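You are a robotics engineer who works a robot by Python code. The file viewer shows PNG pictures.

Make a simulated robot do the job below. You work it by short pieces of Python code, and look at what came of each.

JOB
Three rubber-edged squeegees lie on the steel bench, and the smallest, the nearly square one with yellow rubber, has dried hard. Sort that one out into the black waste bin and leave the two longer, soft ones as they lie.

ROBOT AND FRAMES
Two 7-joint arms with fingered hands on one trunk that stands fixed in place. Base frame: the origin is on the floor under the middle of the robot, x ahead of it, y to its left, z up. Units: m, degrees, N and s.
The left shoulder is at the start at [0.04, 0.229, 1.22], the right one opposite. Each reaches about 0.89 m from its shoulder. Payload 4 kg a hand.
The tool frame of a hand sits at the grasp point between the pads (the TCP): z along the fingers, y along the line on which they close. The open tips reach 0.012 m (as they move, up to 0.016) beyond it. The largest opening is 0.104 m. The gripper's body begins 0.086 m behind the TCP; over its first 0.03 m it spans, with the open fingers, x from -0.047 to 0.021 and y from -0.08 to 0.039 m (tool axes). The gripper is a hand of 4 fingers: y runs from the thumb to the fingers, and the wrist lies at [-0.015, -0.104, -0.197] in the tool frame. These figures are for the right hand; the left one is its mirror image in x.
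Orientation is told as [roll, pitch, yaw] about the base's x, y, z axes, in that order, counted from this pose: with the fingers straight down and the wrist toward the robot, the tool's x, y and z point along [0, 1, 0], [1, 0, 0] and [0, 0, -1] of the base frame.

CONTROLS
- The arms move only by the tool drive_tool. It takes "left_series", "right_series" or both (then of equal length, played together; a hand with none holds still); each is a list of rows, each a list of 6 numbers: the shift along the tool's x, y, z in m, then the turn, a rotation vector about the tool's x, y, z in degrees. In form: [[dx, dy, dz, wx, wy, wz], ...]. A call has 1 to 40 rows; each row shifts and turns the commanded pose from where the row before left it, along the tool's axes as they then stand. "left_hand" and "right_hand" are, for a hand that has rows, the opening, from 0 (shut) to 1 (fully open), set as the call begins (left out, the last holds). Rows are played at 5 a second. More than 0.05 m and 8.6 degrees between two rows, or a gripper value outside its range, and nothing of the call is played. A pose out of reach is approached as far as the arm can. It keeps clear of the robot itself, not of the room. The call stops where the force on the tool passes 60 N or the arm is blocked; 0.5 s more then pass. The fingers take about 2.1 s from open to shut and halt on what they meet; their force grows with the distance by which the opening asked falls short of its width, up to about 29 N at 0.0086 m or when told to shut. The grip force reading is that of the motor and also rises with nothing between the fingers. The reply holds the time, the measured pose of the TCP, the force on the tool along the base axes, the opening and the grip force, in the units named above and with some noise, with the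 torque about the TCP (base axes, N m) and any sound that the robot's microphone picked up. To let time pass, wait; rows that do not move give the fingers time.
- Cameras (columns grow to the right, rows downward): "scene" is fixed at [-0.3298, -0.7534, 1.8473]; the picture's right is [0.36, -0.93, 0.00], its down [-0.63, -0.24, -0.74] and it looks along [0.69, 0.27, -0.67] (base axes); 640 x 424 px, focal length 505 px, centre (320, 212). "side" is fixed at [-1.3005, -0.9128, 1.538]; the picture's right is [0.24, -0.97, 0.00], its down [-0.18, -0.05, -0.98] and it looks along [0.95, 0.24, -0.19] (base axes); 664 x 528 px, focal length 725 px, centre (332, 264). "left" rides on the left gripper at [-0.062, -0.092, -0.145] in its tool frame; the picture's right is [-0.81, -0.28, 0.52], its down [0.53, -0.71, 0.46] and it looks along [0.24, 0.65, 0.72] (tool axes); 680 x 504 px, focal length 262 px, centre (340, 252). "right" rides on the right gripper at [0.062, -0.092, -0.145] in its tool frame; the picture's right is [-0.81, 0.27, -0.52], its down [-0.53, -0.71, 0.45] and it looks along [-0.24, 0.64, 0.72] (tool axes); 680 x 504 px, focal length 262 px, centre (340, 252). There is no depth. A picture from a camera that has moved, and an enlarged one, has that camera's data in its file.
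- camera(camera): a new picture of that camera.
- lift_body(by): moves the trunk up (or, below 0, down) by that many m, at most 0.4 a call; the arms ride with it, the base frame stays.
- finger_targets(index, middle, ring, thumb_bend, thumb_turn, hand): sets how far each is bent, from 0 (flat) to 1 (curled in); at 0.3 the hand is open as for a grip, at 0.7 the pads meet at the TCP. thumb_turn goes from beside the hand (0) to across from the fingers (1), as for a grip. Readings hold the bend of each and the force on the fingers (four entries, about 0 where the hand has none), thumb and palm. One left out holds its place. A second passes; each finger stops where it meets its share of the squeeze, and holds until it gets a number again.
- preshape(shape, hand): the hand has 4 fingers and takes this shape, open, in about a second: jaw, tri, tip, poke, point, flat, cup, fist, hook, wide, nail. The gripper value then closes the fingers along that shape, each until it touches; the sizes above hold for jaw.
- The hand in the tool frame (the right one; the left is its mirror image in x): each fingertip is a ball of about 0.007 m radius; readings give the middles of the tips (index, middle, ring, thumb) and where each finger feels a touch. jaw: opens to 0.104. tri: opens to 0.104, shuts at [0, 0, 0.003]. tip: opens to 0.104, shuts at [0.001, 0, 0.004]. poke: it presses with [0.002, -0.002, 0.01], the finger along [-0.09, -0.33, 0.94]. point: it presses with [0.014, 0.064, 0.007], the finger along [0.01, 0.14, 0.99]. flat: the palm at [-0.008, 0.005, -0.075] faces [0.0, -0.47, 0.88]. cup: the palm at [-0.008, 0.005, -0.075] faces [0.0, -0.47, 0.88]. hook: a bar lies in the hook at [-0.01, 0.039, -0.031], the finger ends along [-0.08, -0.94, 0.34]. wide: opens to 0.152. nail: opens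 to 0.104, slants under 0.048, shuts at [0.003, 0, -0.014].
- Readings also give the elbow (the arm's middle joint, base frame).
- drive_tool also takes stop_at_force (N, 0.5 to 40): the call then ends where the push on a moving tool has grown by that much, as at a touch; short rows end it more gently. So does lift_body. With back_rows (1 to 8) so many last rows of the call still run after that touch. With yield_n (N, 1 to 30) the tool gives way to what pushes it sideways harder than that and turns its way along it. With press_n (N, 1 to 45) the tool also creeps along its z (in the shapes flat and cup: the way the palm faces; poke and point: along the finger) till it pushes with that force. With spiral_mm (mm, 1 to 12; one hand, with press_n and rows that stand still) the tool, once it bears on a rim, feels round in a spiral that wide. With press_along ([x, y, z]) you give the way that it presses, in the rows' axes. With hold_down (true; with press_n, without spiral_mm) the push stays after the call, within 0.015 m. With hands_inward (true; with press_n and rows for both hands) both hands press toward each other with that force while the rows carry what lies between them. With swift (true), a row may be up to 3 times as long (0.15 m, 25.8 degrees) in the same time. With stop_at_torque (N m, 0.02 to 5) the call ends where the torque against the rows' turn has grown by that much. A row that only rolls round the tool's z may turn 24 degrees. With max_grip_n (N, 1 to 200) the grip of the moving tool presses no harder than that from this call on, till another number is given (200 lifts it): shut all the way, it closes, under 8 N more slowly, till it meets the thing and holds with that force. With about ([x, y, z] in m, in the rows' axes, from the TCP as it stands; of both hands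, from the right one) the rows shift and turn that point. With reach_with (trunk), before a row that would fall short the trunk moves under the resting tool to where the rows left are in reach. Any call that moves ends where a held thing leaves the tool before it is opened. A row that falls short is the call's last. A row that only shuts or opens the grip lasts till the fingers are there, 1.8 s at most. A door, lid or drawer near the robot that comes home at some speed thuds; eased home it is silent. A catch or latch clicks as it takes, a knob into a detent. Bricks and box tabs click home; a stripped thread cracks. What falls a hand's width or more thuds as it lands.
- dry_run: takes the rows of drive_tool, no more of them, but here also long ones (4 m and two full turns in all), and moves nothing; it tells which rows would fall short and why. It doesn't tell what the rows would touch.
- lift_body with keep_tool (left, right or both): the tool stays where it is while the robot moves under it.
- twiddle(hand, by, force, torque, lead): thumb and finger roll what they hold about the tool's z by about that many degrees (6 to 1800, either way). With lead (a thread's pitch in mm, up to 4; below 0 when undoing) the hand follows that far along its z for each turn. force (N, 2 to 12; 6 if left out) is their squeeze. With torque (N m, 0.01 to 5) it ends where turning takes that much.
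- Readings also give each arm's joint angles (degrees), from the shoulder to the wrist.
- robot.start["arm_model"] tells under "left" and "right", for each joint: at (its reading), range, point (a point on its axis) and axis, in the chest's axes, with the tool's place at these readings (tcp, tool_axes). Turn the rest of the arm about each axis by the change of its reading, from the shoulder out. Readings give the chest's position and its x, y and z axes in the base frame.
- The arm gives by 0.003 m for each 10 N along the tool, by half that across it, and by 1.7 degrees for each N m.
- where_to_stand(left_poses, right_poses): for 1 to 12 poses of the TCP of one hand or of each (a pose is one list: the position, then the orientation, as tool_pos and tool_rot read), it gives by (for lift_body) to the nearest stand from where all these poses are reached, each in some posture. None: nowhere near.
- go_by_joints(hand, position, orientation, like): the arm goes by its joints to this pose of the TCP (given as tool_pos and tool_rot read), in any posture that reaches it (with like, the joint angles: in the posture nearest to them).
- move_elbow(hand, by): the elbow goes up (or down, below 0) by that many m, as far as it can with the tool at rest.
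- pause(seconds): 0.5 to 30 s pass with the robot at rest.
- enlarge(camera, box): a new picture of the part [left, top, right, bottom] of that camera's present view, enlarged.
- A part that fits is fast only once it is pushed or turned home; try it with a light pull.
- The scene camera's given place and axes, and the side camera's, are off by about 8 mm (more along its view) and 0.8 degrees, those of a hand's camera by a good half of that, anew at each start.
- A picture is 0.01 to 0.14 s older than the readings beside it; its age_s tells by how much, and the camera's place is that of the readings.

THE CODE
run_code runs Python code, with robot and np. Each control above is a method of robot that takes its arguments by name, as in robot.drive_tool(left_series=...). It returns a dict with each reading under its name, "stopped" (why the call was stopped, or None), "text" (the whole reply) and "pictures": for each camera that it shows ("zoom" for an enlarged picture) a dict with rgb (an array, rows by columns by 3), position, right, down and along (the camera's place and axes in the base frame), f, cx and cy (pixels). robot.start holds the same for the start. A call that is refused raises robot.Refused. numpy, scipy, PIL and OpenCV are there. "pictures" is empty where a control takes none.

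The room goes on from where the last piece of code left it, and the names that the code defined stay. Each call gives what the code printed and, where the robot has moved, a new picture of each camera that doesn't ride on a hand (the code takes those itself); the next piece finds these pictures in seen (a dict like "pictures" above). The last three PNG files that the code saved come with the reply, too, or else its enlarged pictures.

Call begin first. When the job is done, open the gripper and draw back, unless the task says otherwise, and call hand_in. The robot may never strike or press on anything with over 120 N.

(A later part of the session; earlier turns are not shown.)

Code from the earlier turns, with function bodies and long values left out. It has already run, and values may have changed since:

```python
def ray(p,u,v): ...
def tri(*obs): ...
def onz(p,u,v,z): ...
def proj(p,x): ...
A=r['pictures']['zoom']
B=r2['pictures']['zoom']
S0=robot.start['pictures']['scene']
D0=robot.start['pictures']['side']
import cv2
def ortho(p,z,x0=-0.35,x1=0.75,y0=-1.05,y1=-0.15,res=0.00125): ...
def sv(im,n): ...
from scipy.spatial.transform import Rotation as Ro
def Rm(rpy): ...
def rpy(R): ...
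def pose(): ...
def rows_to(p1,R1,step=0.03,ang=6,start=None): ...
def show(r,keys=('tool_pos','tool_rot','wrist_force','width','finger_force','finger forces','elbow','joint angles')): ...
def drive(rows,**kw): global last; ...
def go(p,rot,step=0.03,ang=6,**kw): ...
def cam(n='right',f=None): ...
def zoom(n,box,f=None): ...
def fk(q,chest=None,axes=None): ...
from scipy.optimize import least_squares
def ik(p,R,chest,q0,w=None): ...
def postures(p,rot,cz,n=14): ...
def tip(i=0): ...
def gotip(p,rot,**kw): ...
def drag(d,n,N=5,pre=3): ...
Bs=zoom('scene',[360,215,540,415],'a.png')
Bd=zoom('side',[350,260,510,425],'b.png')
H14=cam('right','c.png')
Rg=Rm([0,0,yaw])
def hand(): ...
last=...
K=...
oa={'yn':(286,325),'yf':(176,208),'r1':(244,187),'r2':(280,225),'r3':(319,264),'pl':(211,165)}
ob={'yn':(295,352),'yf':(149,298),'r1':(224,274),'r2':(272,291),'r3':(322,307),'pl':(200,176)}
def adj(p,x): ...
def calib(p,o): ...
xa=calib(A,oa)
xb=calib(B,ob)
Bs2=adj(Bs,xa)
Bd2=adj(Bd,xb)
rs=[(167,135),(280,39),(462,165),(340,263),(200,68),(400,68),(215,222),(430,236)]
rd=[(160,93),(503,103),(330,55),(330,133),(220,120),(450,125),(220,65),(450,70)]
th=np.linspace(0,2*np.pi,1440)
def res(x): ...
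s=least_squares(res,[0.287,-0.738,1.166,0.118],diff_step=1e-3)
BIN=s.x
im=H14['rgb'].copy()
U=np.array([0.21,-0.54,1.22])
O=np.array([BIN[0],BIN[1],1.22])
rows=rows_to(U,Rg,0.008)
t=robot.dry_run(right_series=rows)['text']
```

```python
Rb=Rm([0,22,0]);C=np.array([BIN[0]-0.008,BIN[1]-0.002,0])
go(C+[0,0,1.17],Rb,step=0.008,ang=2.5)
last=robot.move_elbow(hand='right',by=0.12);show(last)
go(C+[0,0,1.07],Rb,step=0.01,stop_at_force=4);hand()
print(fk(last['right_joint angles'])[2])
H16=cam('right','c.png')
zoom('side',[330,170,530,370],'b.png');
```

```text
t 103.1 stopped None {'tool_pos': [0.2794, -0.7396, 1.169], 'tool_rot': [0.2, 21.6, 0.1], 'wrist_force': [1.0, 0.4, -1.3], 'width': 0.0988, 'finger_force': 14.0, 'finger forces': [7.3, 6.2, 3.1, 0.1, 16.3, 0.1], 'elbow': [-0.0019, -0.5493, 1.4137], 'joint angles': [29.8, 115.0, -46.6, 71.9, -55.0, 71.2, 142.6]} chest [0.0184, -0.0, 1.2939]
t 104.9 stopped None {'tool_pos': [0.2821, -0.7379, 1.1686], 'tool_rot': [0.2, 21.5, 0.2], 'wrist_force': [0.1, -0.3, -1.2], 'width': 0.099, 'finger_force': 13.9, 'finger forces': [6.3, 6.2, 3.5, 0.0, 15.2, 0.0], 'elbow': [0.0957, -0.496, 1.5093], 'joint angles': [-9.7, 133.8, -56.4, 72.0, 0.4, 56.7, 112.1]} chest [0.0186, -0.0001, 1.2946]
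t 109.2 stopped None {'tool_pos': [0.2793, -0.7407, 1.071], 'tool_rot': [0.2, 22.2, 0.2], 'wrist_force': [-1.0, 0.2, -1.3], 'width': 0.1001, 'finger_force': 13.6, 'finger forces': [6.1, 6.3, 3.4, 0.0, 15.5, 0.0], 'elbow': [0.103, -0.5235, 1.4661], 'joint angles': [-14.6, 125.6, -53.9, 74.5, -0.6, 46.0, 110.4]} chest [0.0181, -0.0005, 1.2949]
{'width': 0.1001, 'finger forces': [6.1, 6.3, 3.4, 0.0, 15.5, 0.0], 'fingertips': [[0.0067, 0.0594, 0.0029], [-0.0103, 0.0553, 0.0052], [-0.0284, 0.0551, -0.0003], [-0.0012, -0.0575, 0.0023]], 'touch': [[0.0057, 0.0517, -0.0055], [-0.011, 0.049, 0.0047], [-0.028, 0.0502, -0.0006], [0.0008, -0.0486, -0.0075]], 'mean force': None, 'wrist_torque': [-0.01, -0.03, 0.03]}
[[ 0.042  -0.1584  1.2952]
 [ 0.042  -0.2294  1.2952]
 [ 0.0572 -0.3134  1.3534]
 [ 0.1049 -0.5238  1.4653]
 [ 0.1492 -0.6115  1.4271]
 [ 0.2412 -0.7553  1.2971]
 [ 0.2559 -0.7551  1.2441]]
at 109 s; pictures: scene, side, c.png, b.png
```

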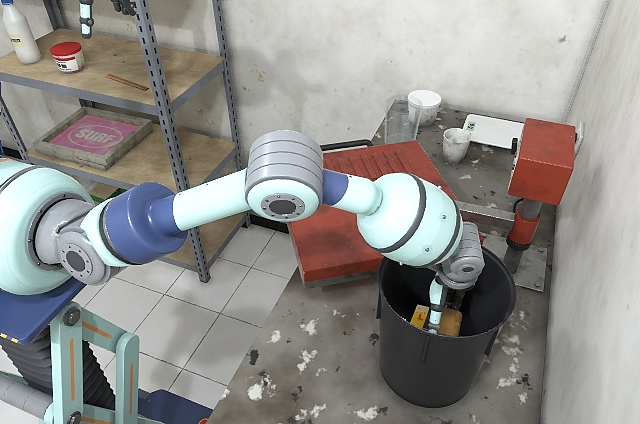

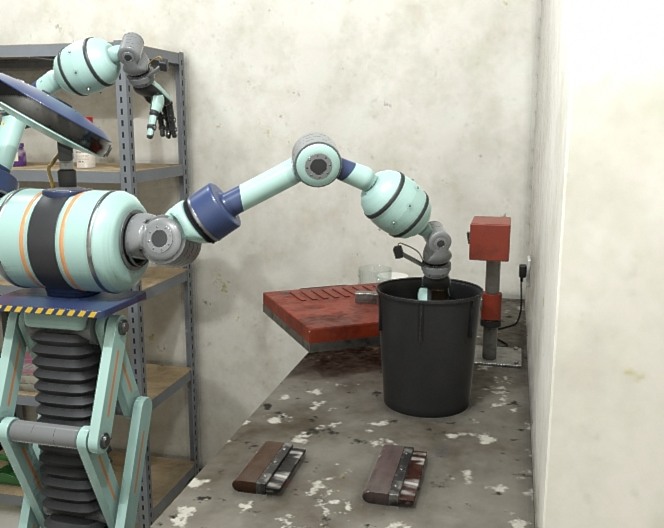

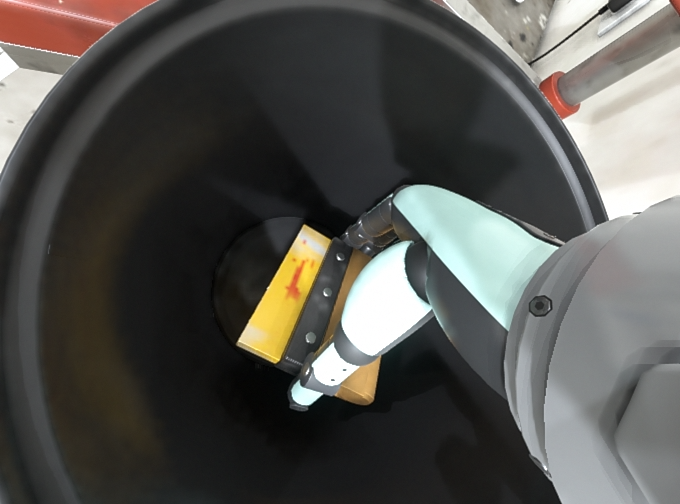

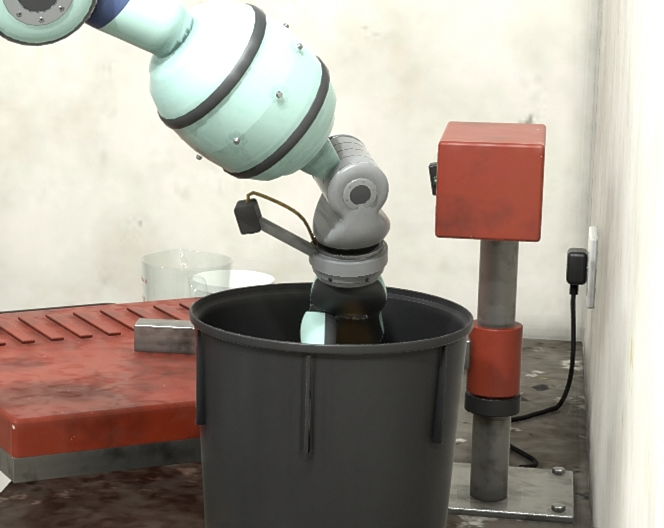

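```python
go(C+[0.002,0,0.98],Rb,step=0.008,stop_at_force=3);hand()
H17=cam('right','c.png')
zoom('side',[330,170,530,370],'b.png');
```

```text
t 113.2 stopped None {'tool_pos': [0.2825, -0.737, 0.9799], 'tool_rot': [-0.2, 22.1, -0.5], 'wrist_force': [0.0, 1.1, -1.0], 'width': 0.1001, 'finger_force': 13.9, 'finger forces': [6.6, 6.4, 3.2, 0.1, 15.7, 0.0], 'elbow': [0.1127, -0.5465, 1.4089], 'joint angles': [-23.3, 116.5, -46.5, 72.9, -2.2, 37.1, 110.0]} chest [0.018, -0.0003, 1.2949]
{'width': 0.1001, 'finger forces': [6.6, 6.4, 3.2, 0.1, 15.7, 0.0], 'fingertips': [[0.0067, 0.0594, 0.0029], [-0.0103, 0.0553, 0.0052], [-0.0284, 0.0551, -0.0003], [-0.0004, -0.057, 0.0024]], 'touch': [[0.0056, 0.0507, -0.0044], [-0.0108, 0.0506, 0.004], [-0.0276, 0.0496, -0.0002], [0.001, -0.0486, -0.008]], 'mean force': None, 'wrist_torque': [0.02, 0.03, 0.0]}
at 113 s; pictures: scene, side, c.png, b.png
```

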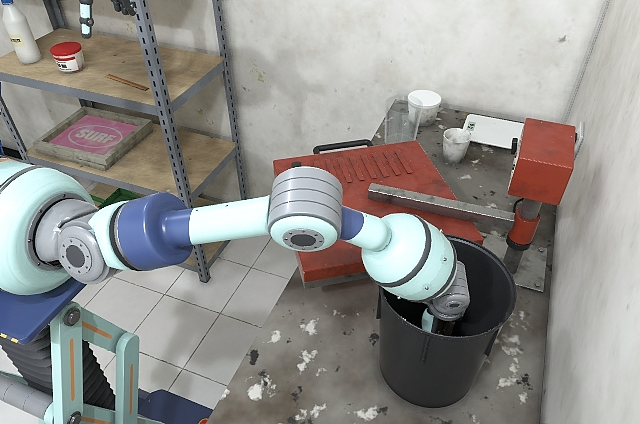

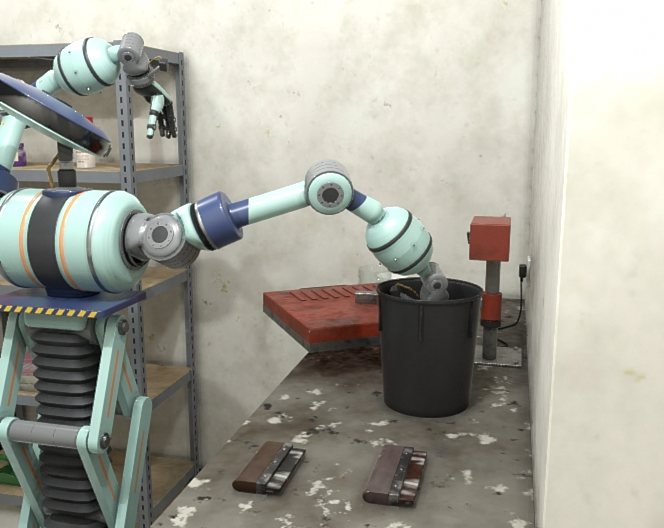

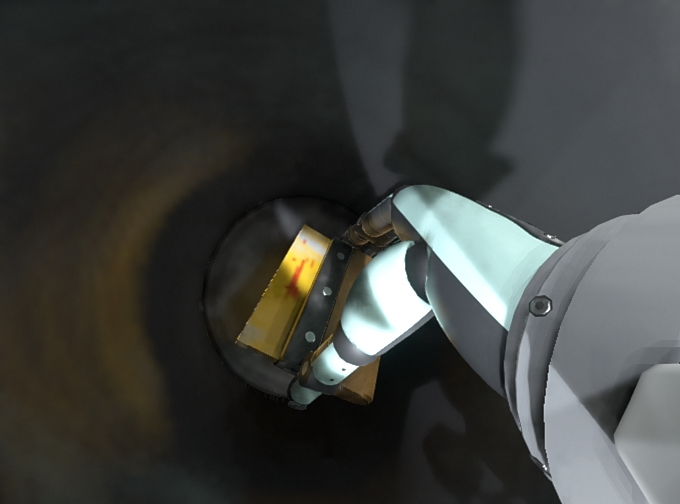

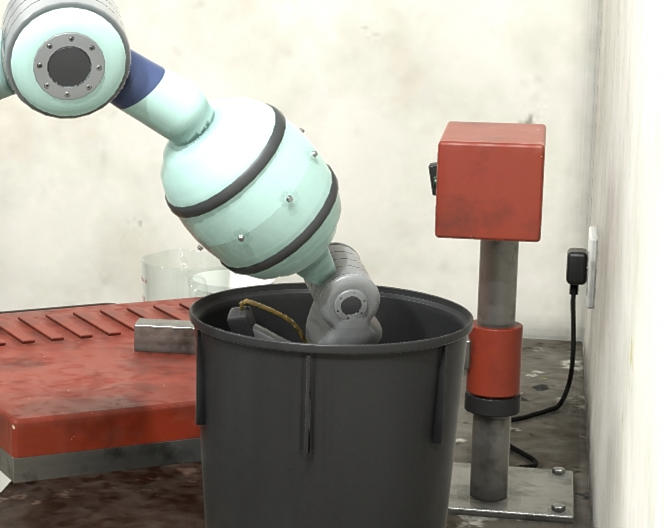

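```python
go(C+[0.002,0,0.958],Rb,step=0.004,stop_at_force=3)
drive([[0.]*6]*6,right_hand=0.76);hand();print(last['text'][-350:])
H18=cam('right','c.png')
zoom('side',[330,170,530,370],'b.png');
```

```text
t 114.8 stopped None {'tool_pos': [0.2828, -0.7368, 0.9567], 'tool_rot': [-0.2, 22.1, 0.0], 'wrist_force': [-0.9, 1.1, -1.4], 'width': 0.1006, 'finger_force': 13.9, 'finger forces': [6.2, 5.7, 3.7, 0.1, 15.5, 0.0], 'elbow': [0.1146, -0.5537, 1.3908], 'joint angles': [-26.3, 113.9, -43.5, 71.4, -3.2, 36.1, 109.6]} chest [0.0182, -0.0003, 1.2949]
t 117.4 stopped None {'tool_pos': [0.2824, -0.7386, 0.957], 'tool_rot': [-0.3, 22.1, -0.1], 'wrist_force': [0.2, 0.1, 0.5], 'width': 0.1125, 'finger_force': 0.1, 'finger forces': [0.0, 0.0, 0.0, 0.0, 0.0, 0.1], 'elbow': [0.112, -0.552, 1.3939], 'joint angles': [-26.3, 113.8, -43.5, 71.2, -3.2, 36.2, 109.5]} chest [0.018, -0.0001, 1.2949]
{'width': 0.1125, 'finger forces': [0.0, 0.0, 0.0, 0.0, 0.0, 0.1], 'fingertips': [[0.0065, 0.0595, 0.0016], [-0.0108, 0.0645, 0.0018], [-0.0282, 0.0643, -0.002], [0.0001, -0.0654, -0.0012]], 'touch': None, 'mean force': [0.14, 0.08, 0.02], 'wrist_torque': [-0.03, -0.01, -0.01]}
 -0.0654, -0.0012]]
right_joint angles: [-26.3, 113.8, -43.5, 71.2, -3.2, 36.2, 109.5]
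right_elbow: [0.112, -0.552, 1.3939]
right joints allow a turn about the tool's z of: [60.0, -30.0]
trunk travel left (down, up): [-0.499, 0.008]
chest position: [0.018, -0.0001, 1.2949]
chest axes: [[0.9999, 0.0, -0.0133], [0.0, 1.0, 0.0], [0.0133, 0.0, 0.9999]]
at 117 s; pictures: scene, side, c.png, b.png
```

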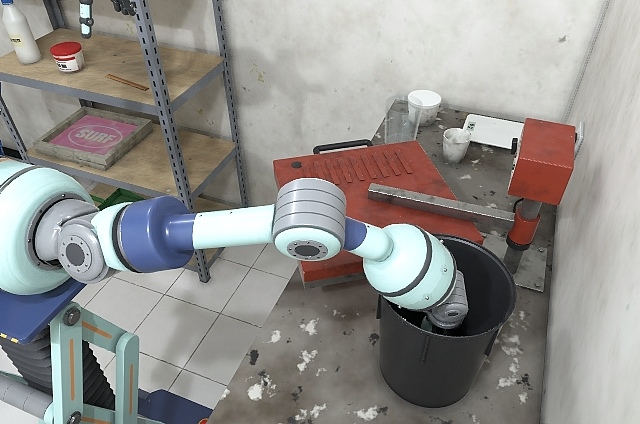

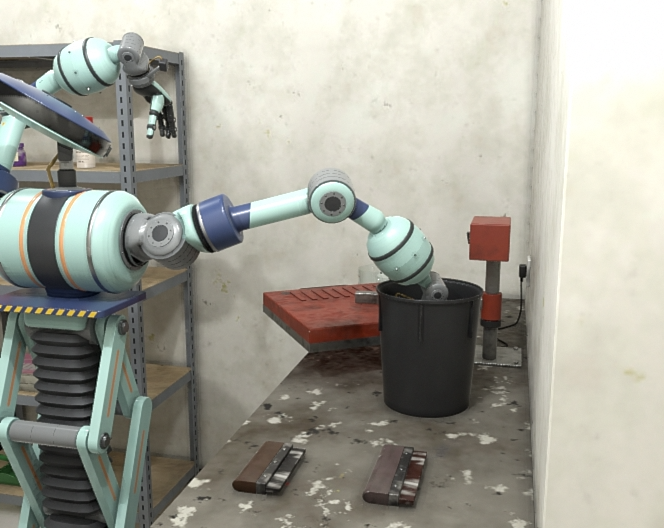

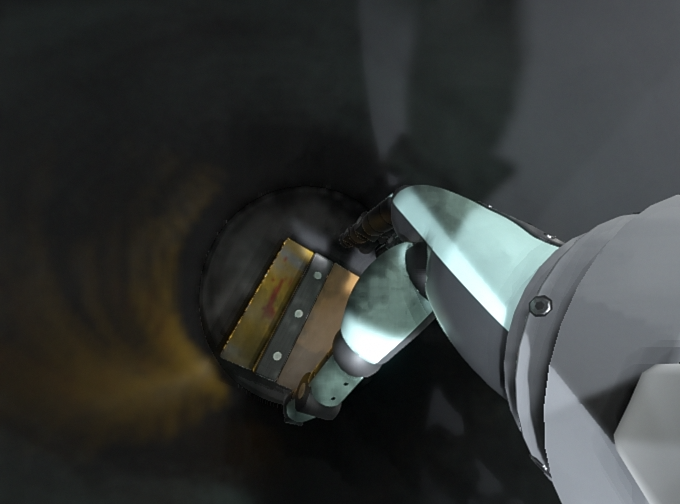

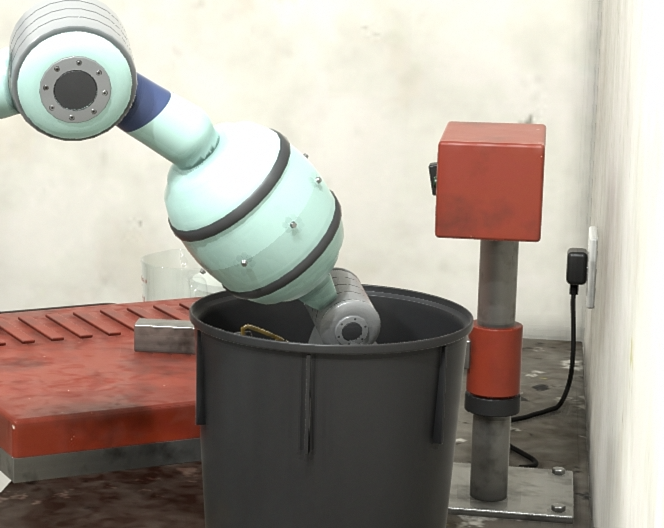

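```python
go(C+[0.002,0,1.05],Rb,step=0.008,stop_at_force=3)
if not last['stopped']:
    go(C+[0.002,0,1.26],Rb,step=0.015,stop_at_force=4)
H19=cam('right','c.png')
zoom('right',[170,220,370,400],'a.png');
```

```text
t 121.5 stopped None {'tool_pos': [0.2816, -0.7358, 1.052], 'tool_rot': [0.0, 21.6, 0.1], 'wrist_force': [-0.1, -0.1, 0.4], 'width': 0.1125, 'finger_force': 0.0, 'finger forces': [0.0, 0.0, 0.0, 0.1, 0.1, 0.1], 'elbow': [0.1059, -0.5288, 1.4532], 'joint angles': [-15.7, 124.0, -52.9, 75.2, -0.4, 43.2, 109.9]} chest [0.0179, -0.0001, 1.295]
t 130.1 stopped None {'tool_pos': [0.2833, -0.7399, 1.2587], 'tool_rot': [-0.2, 22.1, -0.1], 'wrist_force': [-0.4, 0.2, -0.9], 'width': 0.1125, 'finger_force': 0.0, 'finger forces': [0.0, 0.1, 0.1, 0.1, 0.1, 0.0], 'elbow': [0.0945, -0.4765, 1.529], 'joint angles': [-9.2, 138.2, -55.6, 63.1, 0.2, 69.5, 114.8]} chest [0.0174, 0.0001, 1.2933]
at 130 s; pictures: scene, side, c.png, a.png
```

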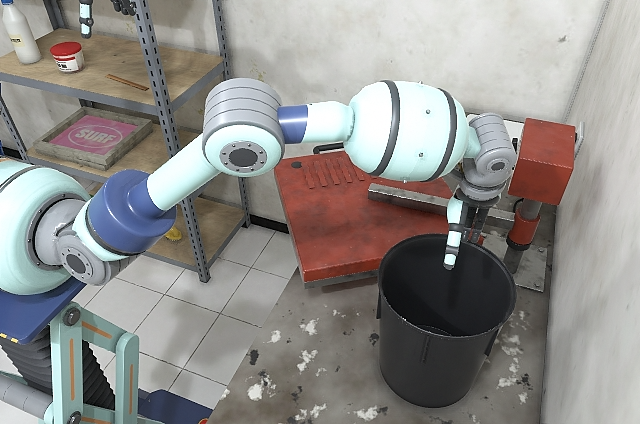

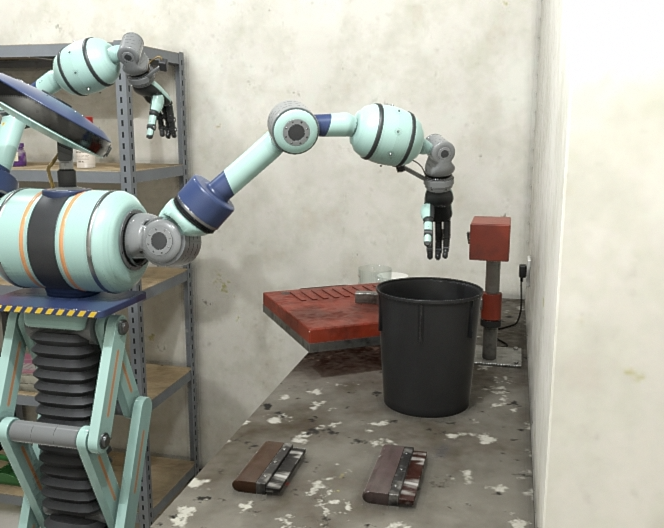

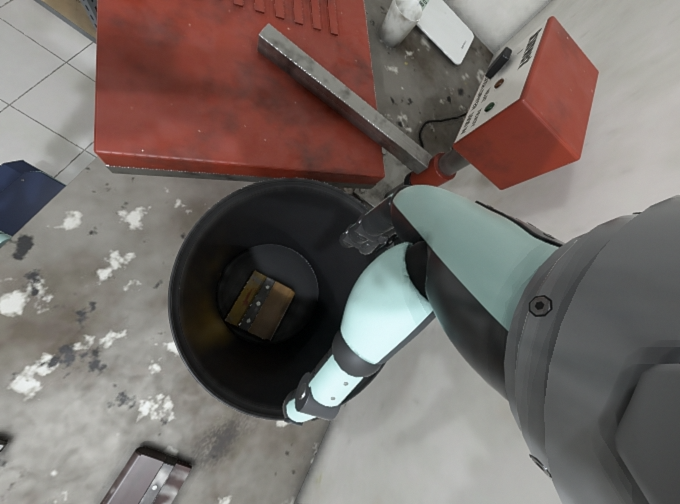

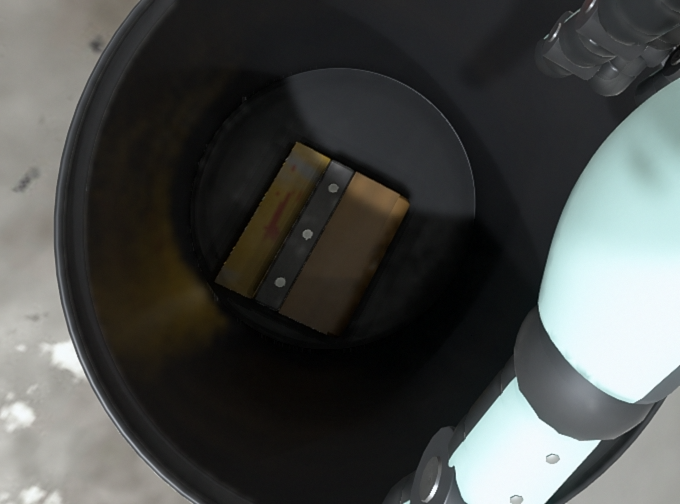

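```python
rows=rows_to([0.33,-0.46,1.33],Rm([0,10,0]),0.02)
t=robot.dry_run(right_series=rows)['text'];print(t[:200])
if 'every row is in reach' in t: drive(rows,right_hand=1.0)
D1=cam('side');S1=cam('scene')
sv(np.hstack([D0['rgb'][200:528,220:560],D1['rgb'][200:528,220:560]]),'a.png')
sv(np.hstack([S0['rgb'][80:424,270:600],S1['rgb'][80:424,270:600]]),'b.png')
```

```text
every row is in reach
right fingertips at the last pose, as now bent (base frame): [[0.389, -0.454, 1.319], [0.394, -0.471, 1.319], [0.394, -0.488, 1.322], [0.266, -0.461, 1.344]]
t 133.7 stopped None {'tool_pos': [0.3302, -0.4616, 1.3312], 'tool_rot': [0.4, 10.2, 0.2], 'wrist_force': [-0.2, -0.6, -0.4], 'width': 0.1516, 'finger_force': 0.0, 'finger forces': [0.0, 0.0, 0.0, 0.0, 0.1, 0.1], 'elbow': [-0.0714, -0.4272, 1.5541], 'joint angles': [28.4, 147.4, -25.5, 114.5, -35.6, 56.7, 172.4]} chest [0.0173, 0.0001, 1.2934]
at 134 s; pictures: scene, side, a.png, b.png
```

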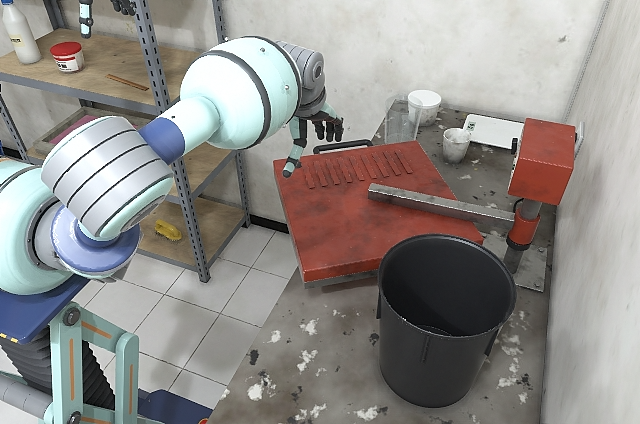

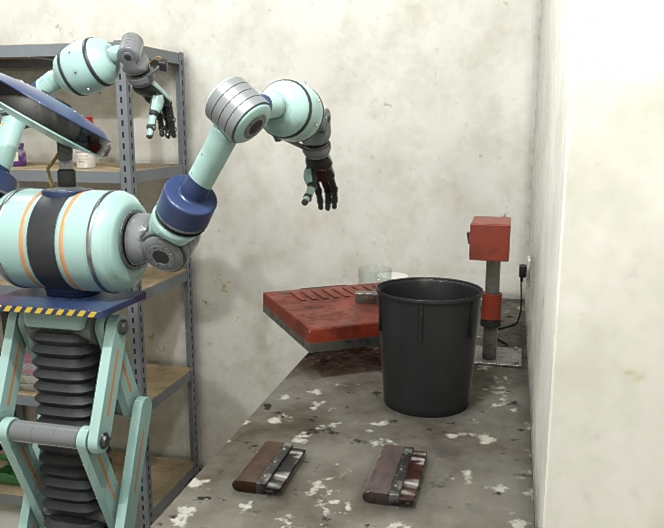

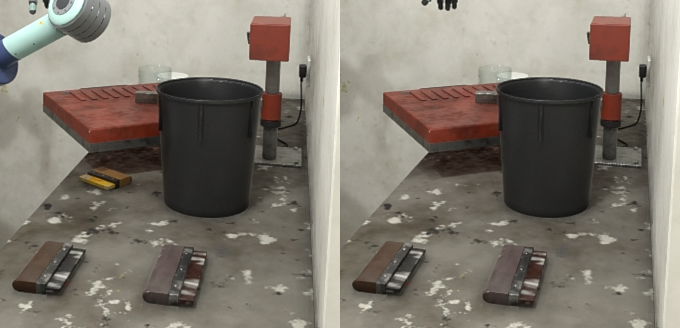

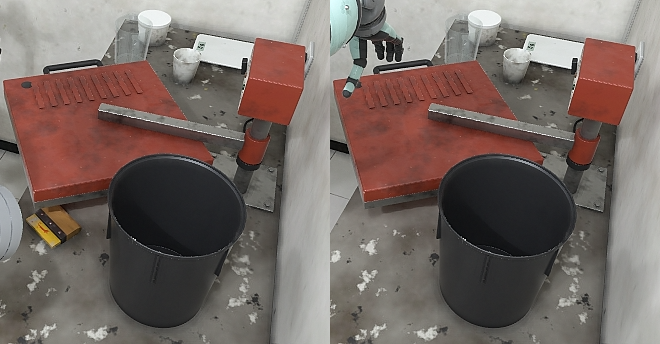

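Request:
hand_in()

```text
Handed in.
```

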